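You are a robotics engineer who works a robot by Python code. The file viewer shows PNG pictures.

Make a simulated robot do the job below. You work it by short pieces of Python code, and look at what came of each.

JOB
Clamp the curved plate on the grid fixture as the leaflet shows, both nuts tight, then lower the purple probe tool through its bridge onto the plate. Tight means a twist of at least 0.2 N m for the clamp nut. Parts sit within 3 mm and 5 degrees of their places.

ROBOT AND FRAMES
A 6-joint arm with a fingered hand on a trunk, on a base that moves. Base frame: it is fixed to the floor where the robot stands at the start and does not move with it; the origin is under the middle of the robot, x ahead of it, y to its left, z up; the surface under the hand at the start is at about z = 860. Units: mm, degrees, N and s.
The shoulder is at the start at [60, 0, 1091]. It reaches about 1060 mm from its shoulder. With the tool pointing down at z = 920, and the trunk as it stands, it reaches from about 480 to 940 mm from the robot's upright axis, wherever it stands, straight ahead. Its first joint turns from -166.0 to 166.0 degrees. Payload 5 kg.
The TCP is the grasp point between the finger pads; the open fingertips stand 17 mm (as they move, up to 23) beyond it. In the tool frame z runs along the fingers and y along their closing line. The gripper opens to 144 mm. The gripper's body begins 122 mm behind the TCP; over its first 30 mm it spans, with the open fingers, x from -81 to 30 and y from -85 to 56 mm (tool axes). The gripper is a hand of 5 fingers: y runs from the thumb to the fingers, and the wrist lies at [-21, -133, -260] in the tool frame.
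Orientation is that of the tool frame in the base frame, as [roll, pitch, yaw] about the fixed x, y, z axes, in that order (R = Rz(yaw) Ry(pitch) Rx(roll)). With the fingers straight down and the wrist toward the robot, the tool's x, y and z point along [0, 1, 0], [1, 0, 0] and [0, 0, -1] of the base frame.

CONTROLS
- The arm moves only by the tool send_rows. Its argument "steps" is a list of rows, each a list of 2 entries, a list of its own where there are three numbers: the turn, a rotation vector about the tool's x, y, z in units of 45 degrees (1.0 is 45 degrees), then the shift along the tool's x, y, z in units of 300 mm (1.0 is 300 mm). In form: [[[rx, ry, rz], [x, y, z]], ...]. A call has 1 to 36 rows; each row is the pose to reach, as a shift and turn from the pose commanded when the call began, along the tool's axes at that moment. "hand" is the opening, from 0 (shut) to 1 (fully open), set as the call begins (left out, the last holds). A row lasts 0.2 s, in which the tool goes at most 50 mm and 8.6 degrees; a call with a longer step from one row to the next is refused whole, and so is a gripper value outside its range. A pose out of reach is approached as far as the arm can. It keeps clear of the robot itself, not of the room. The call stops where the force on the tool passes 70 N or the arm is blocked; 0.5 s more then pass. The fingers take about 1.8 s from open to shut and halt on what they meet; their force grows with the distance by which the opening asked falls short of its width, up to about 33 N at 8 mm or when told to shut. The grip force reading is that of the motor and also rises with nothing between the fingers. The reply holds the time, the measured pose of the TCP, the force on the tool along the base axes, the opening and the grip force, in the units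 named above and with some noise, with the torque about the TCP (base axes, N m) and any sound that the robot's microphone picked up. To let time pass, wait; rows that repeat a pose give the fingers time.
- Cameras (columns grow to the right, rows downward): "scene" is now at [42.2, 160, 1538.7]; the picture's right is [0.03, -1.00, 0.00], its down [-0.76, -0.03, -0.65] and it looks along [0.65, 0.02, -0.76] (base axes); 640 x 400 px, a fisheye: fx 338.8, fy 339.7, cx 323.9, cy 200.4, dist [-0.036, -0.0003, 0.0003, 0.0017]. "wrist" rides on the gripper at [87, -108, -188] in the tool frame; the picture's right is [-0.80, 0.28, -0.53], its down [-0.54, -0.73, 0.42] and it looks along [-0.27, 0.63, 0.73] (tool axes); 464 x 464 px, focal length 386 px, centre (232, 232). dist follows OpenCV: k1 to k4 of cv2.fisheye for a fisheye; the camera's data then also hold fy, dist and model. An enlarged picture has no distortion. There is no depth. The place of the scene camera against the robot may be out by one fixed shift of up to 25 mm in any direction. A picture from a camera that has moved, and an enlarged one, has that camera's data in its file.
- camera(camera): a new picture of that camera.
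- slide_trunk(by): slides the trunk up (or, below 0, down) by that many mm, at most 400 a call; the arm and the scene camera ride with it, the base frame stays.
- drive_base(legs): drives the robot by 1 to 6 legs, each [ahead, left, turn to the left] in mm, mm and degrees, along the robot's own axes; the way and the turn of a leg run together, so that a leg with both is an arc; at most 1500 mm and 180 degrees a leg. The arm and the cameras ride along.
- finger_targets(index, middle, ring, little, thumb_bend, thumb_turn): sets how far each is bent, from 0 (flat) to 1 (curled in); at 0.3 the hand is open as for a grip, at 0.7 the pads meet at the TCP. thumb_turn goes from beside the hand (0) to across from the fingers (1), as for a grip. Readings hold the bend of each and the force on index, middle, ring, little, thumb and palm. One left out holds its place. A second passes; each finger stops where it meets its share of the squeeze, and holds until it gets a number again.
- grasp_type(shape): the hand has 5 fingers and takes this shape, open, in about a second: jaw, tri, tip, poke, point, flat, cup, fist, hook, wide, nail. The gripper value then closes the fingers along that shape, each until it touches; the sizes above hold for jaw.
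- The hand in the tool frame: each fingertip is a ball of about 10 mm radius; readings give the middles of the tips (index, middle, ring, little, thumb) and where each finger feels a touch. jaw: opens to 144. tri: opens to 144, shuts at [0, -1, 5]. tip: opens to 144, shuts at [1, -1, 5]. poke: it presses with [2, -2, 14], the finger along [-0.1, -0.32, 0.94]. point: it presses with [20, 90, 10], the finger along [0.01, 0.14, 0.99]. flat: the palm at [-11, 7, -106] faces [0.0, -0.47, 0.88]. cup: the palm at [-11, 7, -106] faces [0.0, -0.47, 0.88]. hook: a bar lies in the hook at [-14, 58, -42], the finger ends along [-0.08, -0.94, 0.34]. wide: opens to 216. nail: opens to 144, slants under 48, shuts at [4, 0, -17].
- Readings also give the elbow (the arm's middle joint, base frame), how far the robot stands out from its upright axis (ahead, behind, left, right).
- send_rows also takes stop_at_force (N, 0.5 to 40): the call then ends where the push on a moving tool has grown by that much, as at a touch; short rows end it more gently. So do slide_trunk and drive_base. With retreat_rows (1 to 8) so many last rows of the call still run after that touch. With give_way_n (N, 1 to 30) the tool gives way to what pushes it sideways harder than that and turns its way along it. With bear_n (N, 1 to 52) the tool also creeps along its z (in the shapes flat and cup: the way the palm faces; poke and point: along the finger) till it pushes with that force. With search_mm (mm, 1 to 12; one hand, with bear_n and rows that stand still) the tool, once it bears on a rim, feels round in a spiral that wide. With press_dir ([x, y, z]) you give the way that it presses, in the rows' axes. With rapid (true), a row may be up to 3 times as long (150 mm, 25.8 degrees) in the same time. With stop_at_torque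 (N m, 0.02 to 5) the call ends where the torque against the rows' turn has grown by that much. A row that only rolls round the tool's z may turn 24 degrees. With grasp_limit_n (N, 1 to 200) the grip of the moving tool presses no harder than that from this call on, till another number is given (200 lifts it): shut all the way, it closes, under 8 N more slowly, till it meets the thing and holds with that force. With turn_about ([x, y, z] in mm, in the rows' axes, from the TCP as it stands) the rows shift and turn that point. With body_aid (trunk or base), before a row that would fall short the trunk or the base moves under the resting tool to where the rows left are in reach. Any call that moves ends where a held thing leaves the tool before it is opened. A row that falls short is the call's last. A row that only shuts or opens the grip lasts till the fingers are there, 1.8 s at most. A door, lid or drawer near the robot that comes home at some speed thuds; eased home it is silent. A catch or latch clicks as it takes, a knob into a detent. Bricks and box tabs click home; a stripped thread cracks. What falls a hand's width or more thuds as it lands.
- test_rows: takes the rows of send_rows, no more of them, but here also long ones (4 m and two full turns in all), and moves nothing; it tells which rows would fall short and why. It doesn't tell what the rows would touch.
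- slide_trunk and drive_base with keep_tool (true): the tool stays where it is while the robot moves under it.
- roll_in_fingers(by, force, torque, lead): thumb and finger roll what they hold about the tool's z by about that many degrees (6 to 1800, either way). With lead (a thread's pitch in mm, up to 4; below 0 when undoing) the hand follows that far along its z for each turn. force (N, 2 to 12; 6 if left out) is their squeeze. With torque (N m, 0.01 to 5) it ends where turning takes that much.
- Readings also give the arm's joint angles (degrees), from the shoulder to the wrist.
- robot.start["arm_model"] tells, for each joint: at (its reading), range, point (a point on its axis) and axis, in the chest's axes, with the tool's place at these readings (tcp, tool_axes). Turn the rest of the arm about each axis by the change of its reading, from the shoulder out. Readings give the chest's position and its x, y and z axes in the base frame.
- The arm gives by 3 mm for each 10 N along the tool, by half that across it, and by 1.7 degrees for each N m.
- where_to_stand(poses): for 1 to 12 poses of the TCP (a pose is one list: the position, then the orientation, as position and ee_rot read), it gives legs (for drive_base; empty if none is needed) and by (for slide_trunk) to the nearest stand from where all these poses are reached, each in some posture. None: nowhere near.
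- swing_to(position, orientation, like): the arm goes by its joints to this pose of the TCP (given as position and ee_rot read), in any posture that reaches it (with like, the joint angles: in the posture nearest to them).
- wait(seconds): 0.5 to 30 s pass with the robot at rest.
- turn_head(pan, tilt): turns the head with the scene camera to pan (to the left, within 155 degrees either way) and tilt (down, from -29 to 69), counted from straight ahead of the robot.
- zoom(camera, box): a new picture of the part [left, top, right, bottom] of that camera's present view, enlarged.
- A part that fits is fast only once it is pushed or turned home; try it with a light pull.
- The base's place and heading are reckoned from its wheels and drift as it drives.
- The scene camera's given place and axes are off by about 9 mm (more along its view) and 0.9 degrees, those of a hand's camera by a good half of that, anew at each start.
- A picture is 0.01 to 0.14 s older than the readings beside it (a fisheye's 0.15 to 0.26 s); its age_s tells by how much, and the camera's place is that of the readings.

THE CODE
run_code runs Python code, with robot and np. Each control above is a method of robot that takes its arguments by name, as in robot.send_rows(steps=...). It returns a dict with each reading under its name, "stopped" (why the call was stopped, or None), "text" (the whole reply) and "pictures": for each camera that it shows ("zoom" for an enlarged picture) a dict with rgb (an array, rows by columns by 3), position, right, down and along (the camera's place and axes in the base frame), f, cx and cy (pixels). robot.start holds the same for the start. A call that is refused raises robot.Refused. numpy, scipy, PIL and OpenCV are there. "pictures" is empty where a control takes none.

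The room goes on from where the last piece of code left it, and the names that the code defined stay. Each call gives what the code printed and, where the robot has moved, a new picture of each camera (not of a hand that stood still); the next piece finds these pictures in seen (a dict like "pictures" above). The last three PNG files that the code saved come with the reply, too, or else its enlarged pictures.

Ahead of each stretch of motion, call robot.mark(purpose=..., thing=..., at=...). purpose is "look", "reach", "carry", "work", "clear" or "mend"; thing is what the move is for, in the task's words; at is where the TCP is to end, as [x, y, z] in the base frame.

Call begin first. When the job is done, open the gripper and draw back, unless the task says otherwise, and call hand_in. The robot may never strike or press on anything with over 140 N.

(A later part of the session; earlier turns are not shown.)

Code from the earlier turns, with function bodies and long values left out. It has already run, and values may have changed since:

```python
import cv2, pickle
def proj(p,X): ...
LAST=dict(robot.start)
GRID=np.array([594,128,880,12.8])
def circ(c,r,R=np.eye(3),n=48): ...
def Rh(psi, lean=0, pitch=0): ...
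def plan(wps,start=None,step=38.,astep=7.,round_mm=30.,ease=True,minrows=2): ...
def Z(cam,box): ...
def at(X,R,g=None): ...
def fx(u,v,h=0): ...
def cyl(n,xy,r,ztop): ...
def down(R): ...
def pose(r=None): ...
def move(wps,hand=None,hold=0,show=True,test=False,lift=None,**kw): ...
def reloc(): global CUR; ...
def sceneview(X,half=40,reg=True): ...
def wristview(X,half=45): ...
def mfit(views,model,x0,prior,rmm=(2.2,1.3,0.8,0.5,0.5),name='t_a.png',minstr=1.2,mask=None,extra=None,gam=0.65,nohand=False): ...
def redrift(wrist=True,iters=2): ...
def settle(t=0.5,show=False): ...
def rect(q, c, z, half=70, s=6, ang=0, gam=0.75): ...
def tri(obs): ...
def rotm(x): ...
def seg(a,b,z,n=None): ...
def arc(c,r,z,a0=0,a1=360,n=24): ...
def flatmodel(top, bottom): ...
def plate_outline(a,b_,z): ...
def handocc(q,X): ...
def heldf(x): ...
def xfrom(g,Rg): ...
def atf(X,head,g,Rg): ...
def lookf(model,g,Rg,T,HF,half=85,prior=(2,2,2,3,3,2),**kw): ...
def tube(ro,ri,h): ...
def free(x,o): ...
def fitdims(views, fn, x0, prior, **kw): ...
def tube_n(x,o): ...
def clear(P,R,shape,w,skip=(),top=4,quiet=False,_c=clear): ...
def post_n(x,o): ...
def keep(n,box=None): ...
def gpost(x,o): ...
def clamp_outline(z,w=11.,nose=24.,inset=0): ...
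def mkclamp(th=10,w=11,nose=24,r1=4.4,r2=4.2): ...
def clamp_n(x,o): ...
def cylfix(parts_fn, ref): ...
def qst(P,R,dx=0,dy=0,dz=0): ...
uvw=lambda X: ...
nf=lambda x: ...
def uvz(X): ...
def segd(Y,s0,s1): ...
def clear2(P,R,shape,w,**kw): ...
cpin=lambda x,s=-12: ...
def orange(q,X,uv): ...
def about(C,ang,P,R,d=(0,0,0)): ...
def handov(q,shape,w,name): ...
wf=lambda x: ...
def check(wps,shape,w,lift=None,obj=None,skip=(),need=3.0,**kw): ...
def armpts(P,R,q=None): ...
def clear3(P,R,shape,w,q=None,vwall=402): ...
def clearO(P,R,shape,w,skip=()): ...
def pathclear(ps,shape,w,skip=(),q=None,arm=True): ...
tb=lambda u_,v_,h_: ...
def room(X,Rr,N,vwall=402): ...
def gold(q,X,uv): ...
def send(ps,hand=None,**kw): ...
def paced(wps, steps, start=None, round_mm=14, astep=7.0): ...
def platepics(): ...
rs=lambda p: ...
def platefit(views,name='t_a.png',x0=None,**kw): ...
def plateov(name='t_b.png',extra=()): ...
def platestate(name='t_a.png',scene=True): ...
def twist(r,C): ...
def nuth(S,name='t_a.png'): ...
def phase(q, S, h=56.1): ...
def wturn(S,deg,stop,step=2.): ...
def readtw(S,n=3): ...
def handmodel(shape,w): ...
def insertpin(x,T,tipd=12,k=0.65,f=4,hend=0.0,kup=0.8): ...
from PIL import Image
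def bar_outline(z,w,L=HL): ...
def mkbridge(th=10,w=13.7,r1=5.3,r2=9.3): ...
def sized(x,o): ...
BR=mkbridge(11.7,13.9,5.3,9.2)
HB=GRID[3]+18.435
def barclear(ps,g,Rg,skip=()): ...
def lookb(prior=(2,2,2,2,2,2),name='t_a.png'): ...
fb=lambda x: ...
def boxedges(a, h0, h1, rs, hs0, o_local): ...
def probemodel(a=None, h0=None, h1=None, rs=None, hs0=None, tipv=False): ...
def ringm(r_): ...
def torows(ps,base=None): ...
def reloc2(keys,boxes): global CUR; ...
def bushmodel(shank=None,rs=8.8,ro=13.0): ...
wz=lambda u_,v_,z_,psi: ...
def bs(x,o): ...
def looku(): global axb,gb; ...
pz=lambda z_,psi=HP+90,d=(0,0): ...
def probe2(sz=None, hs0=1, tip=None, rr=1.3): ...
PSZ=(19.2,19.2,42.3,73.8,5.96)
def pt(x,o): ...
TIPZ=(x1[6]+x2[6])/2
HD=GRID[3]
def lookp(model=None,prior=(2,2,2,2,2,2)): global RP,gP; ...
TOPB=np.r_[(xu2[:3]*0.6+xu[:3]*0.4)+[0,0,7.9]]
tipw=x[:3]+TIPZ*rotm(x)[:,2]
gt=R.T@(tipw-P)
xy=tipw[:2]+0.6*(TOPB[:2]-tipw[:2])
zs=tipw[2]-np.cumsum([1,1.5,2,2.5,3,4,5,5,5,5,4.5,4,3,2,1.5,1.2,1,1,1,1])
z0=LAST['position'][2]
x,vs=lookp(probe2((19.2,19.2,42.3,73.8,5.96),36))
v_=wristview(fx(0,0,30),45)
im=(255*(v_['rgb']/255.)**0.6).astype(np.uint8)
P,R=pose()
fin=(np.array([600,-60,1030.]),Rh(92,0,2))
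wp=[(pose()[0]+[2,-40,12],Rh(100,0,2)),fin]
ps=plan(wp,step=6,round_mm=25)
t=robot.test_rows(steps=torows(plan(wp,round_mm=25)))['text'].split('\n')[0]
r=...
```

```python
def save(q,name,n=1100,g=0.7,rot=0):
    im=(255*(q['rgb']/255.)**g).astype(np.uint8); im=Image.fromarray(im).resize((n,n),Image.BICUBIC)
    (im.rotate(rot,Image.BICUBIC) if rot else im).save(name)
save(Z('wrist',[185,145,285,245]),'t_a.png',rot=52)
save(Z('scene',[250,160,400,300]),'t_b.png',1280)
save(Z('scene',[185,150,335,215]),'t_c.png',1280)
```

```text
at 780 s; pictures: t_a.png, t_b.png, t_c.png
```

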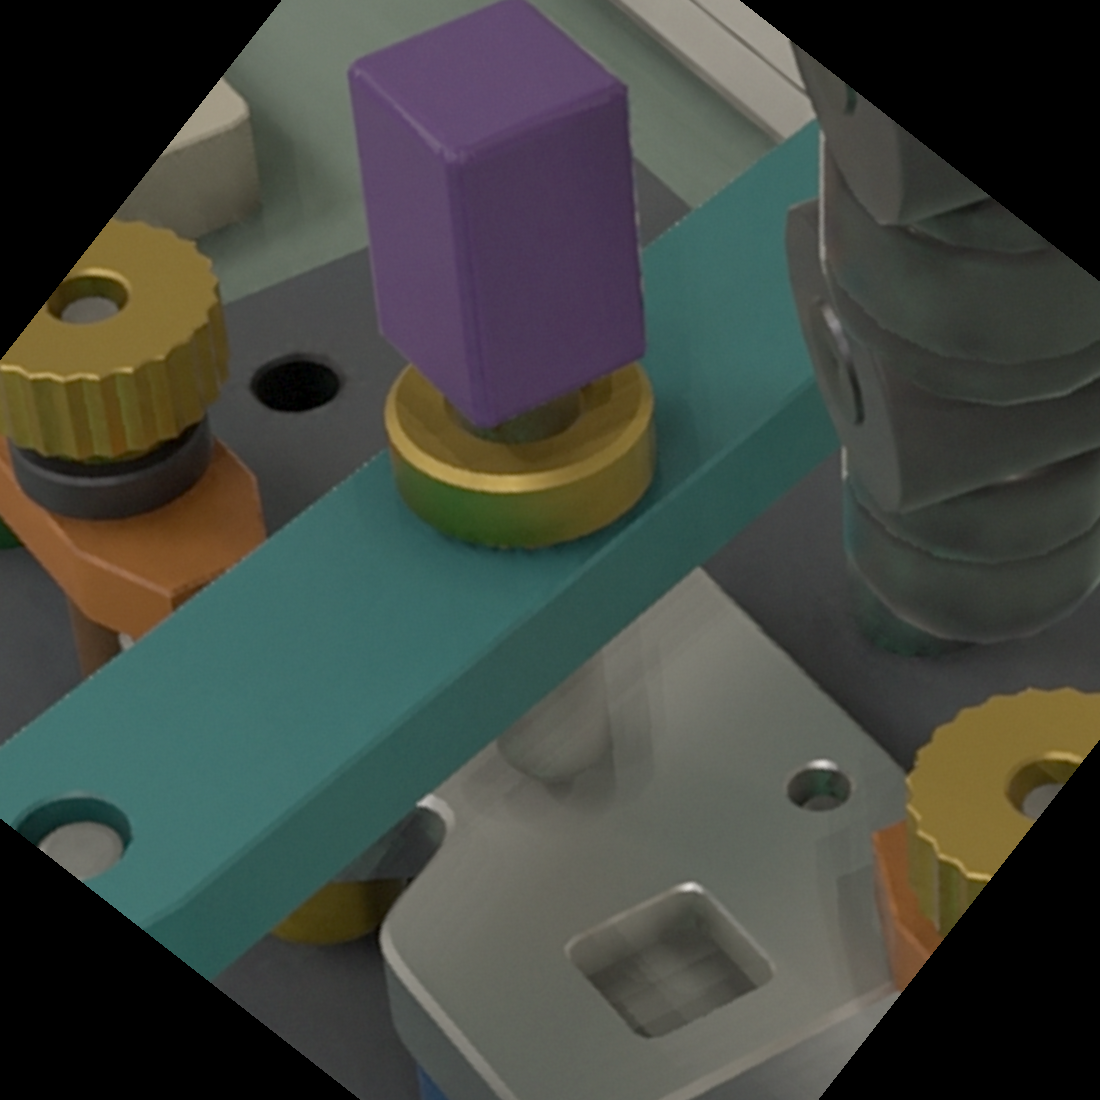

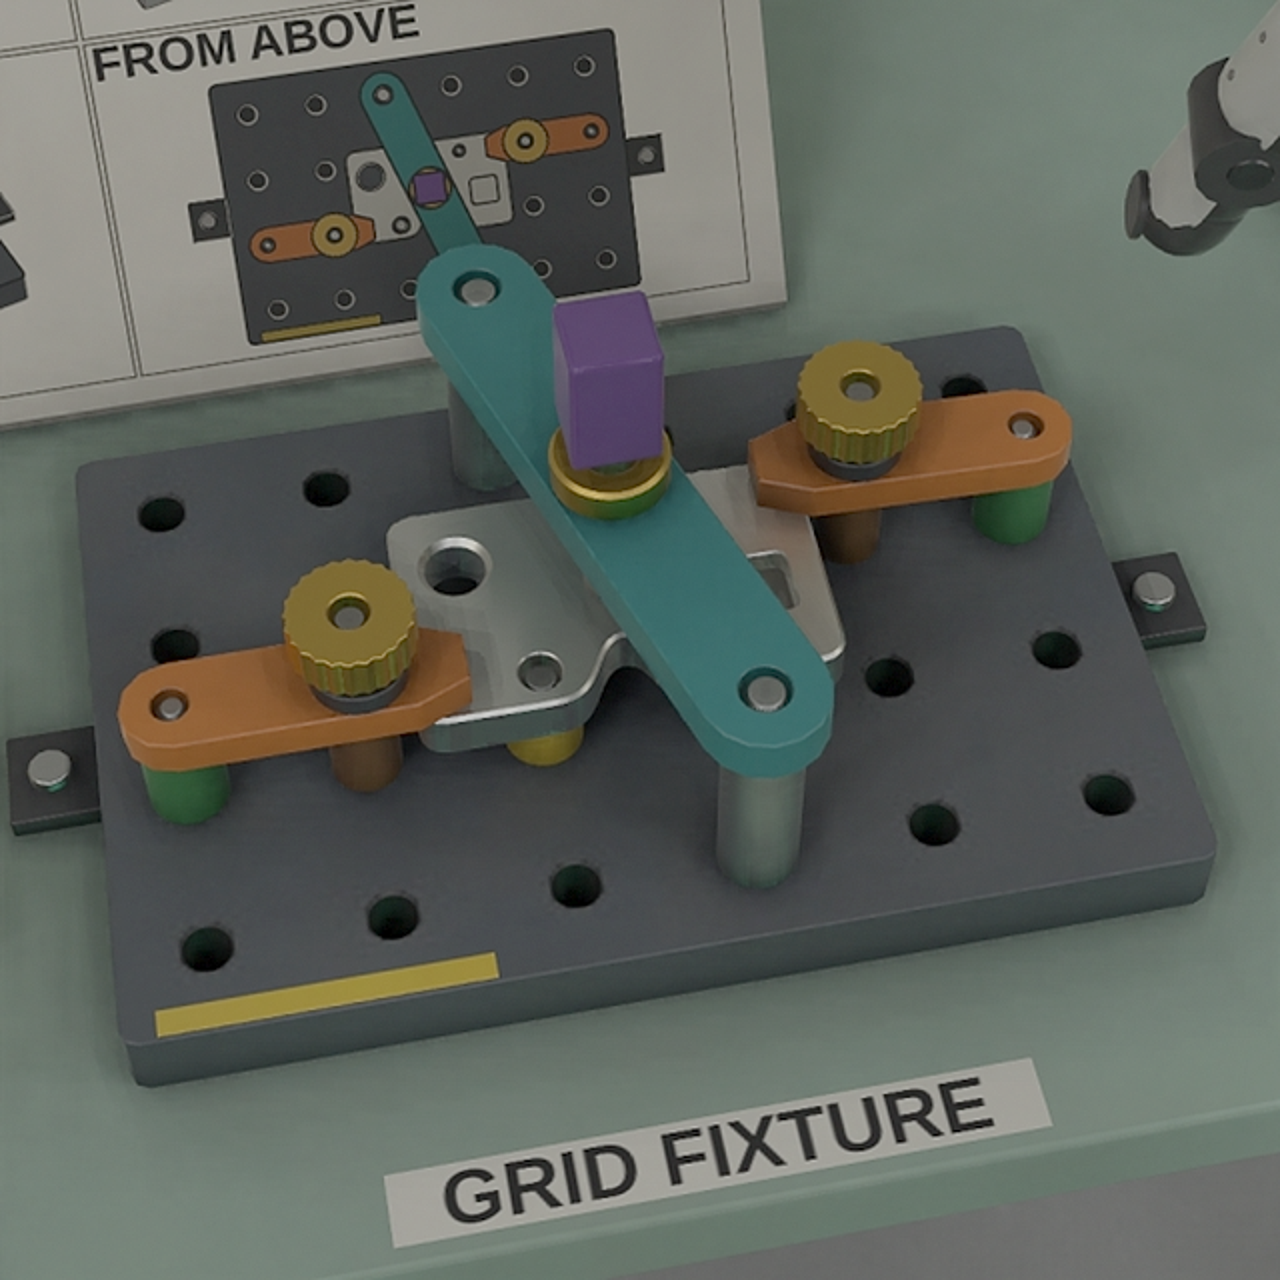

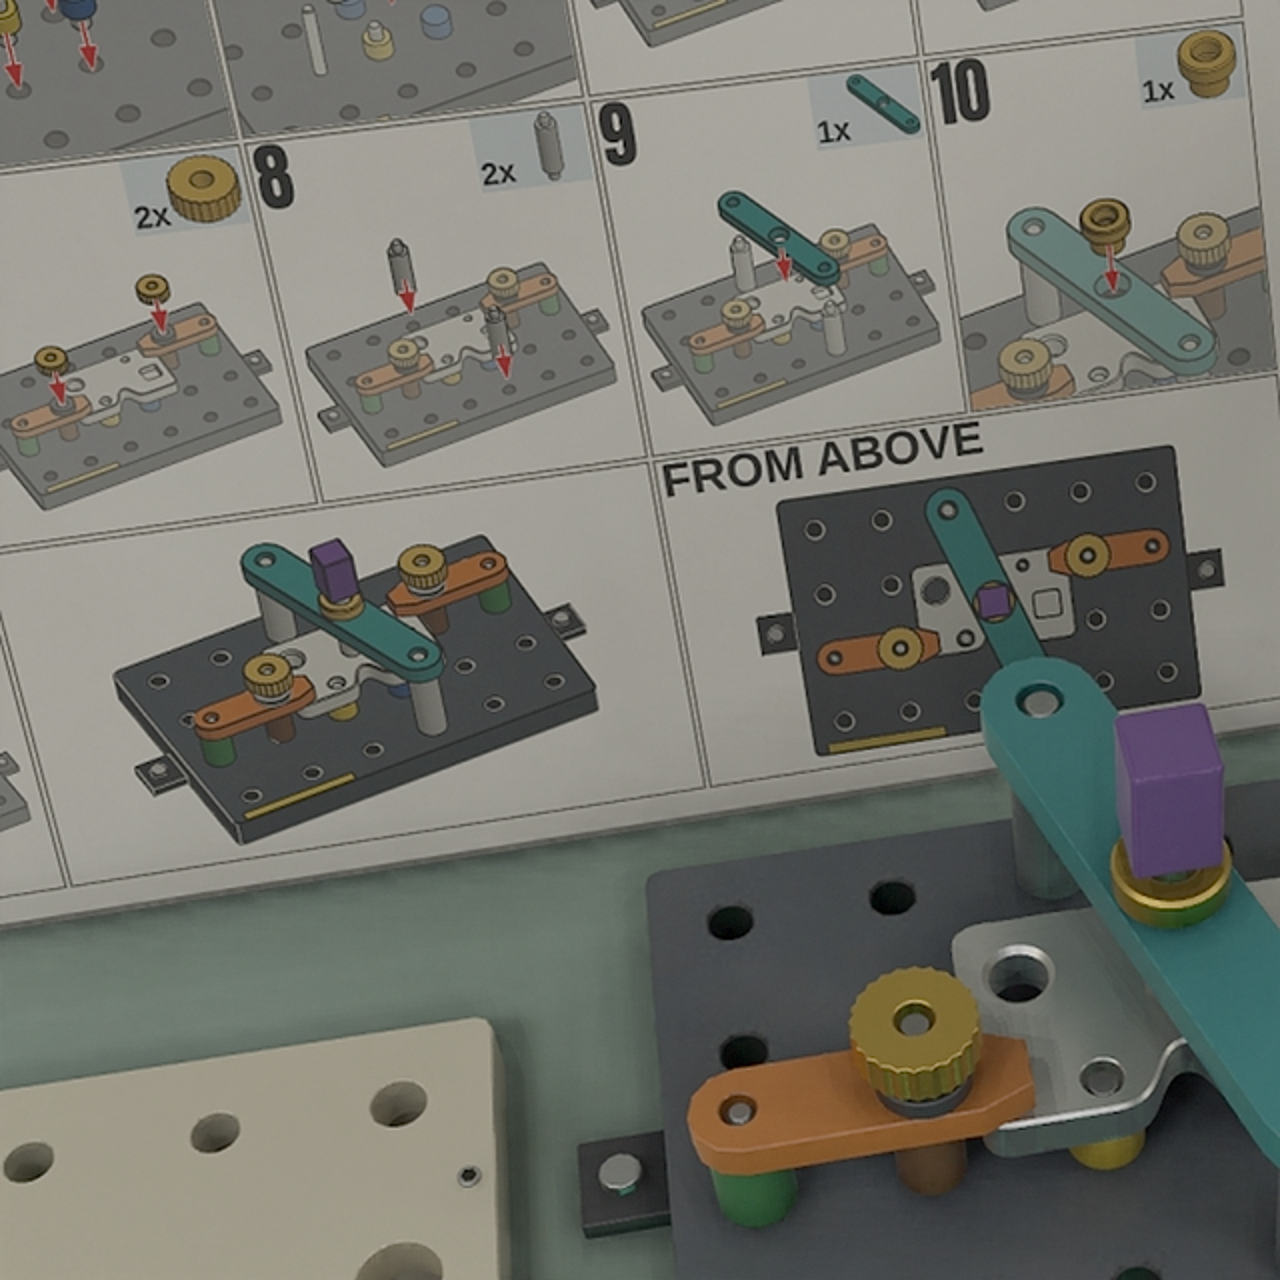

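```python
settle(); reloc()
c_=fx(0,0,85); vs=[wristview(c_,50),sceneview(fx(0,0,60),75)]
xf=mfit(vs,probe2(PSZ,36),np.r_[TOPB[:2],917,0,0,HD],(1,1,2,1,1,3),rmm=(2.2,1.5,1,.7,.5),name='t_a.png'); print('probe',xf[:3]-fx(0,0),'tilt',xf[3:5],'head',xf[5]-HD)
xh=mfit([wristview(fx(0,0,58),100),vs[1]],BR,np.r_[fx(0,0,51.9),0,0,HB],(1,1,1,1,1,1),rmm=(1.3,.8,.5,.4),name=None); print('bridge',xh[:3]-fx(0,0),xh[3:5],xh[5]-HB)
try: print(platestate())
except Exception as e: print(e)
q=wristview(fx(0,0,30),24); im=np.array(Image.fromarray((255*(q['rgb']/255.)**0.8).astype(np.uint8)).resize((928,928),Image.BICUBIC)); im=np.clip((im.astype(float)-im.mean())*2.2+128,0,255).astype(np.uint8)
for h,r_,col in ((25,0.01,(255,0,0)),(25,3,(255,0,0)),(28.5,5.8,(255,255,0))):
    uv=(proj(q,circ(np.r_[xf[:2],GRID[2]+h],r_))+.5)*2-.5
    for a in uv: cv2.circle(im,tuple(int(v_) for v_ in a),2,col,-1)
Image.fromarray(im).save('t_b.png')
```

```text
wrist holes 8 shot [-0.63  0.51  0.18  0.05  0.06  0.14] rms 0.1
  tool moved by [-1.12  0.88  0.19]
scene holes 8 shot [-0.63  0.45  0.54  0.09  0.05  0.05] rms 0.12
fit [592.46 134.13 916.23   0.47  -0.01  14.58] +- [0.27 0.35 0.09 0.27 0.34 0.46] [(48, 0.28), (46, 0.24)]
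probe [-0.68  0.54 36.69] tilt [ 0.47 -0.01] head 1.5651568591085194
fit [592.88 133.59 931.64   0.07   0.05  31.41] +- [0.08 0.07 0.08 0.19 0.29 0.06] [(112, 0.26), (154, 0.25)]
bridge [-0.26  0.01 52.11] [0.07 0.05] -0.039101145769297574
scene holes 4 shot [-0.24  0.6   0.26  0.1   0.05  0.03] rms 0.19
fit [592.97 133.71 892.32  -1.85  -0.97 -76.6 ] +- [0.09 0.06 0.11 0.16 0.15 0.11] [(147, 0.54), (144, 0.5)]
plate off [-0.17  0.13 12.78] corner heights (L-front,R-front,R-back,L-back) [12.2, 11.3, 13.4, 14.2]
[592.97 133.71 892.32  -1.85  -0.97 -76.6 ]
at 787 s; pictures: scene, wrist, t_a.png, t_b.png
```

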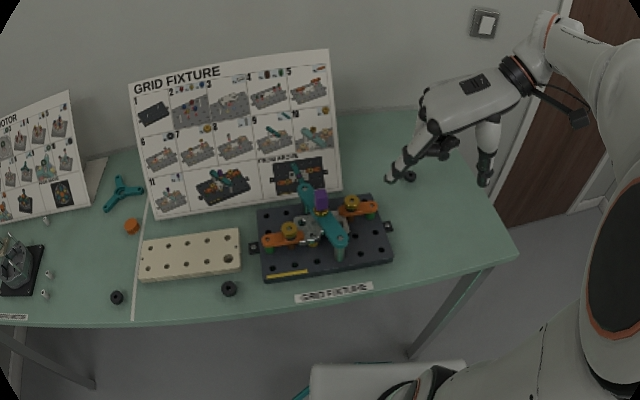

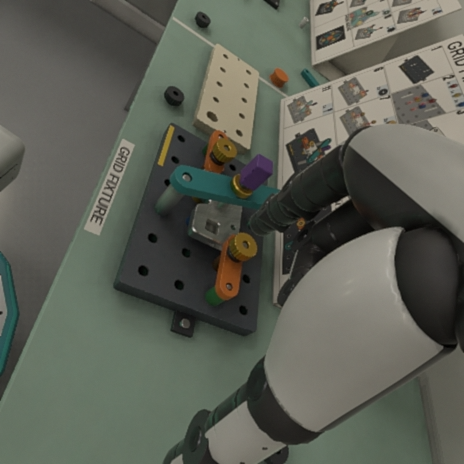

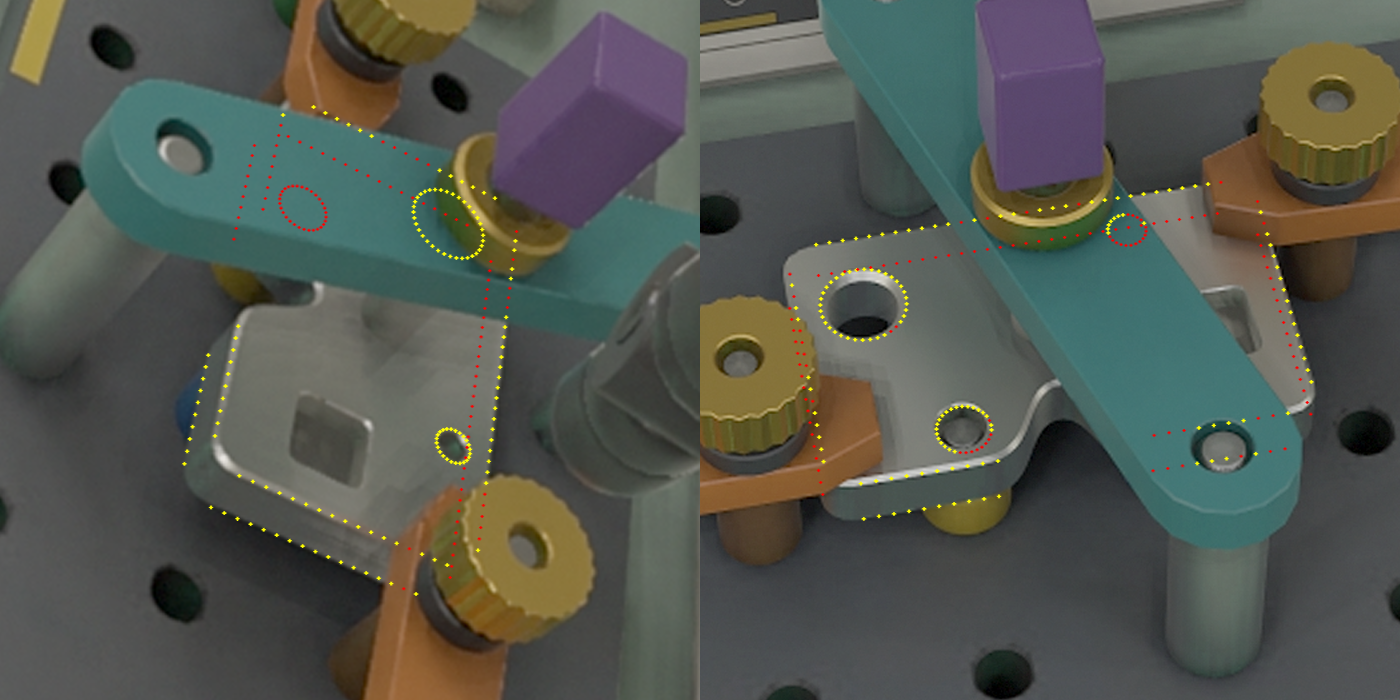

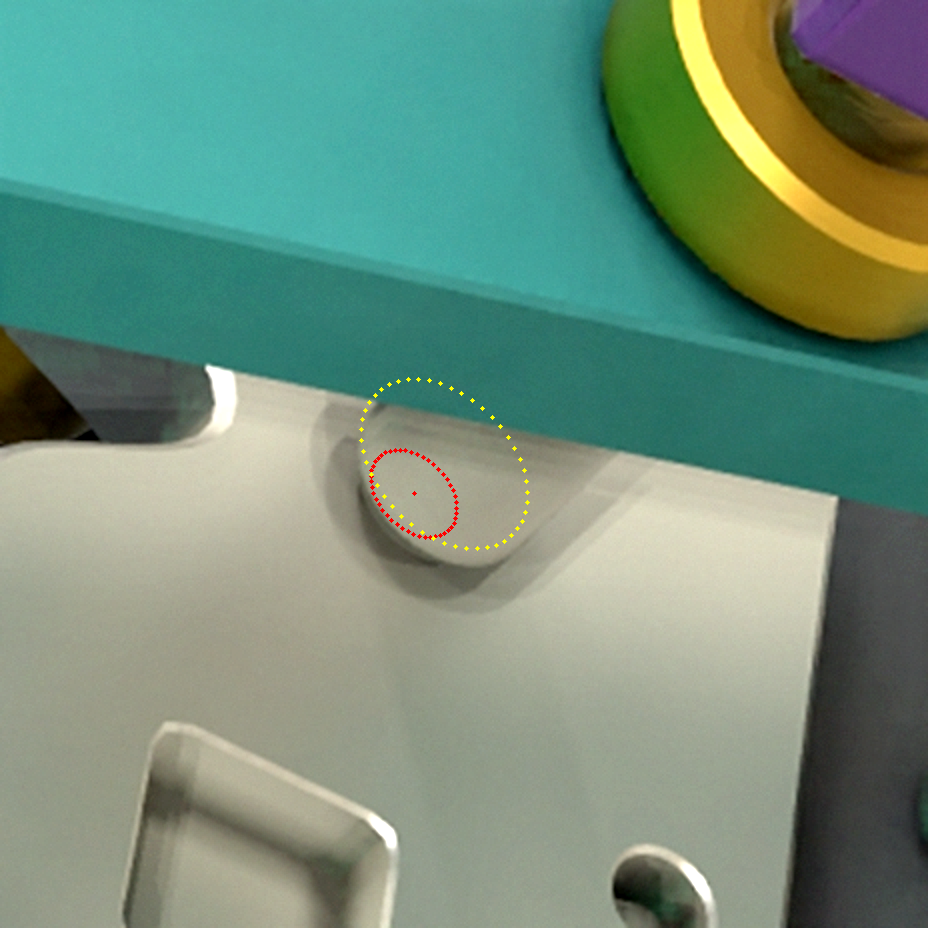

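Request:
hand_in()

```text
Handed in.
```

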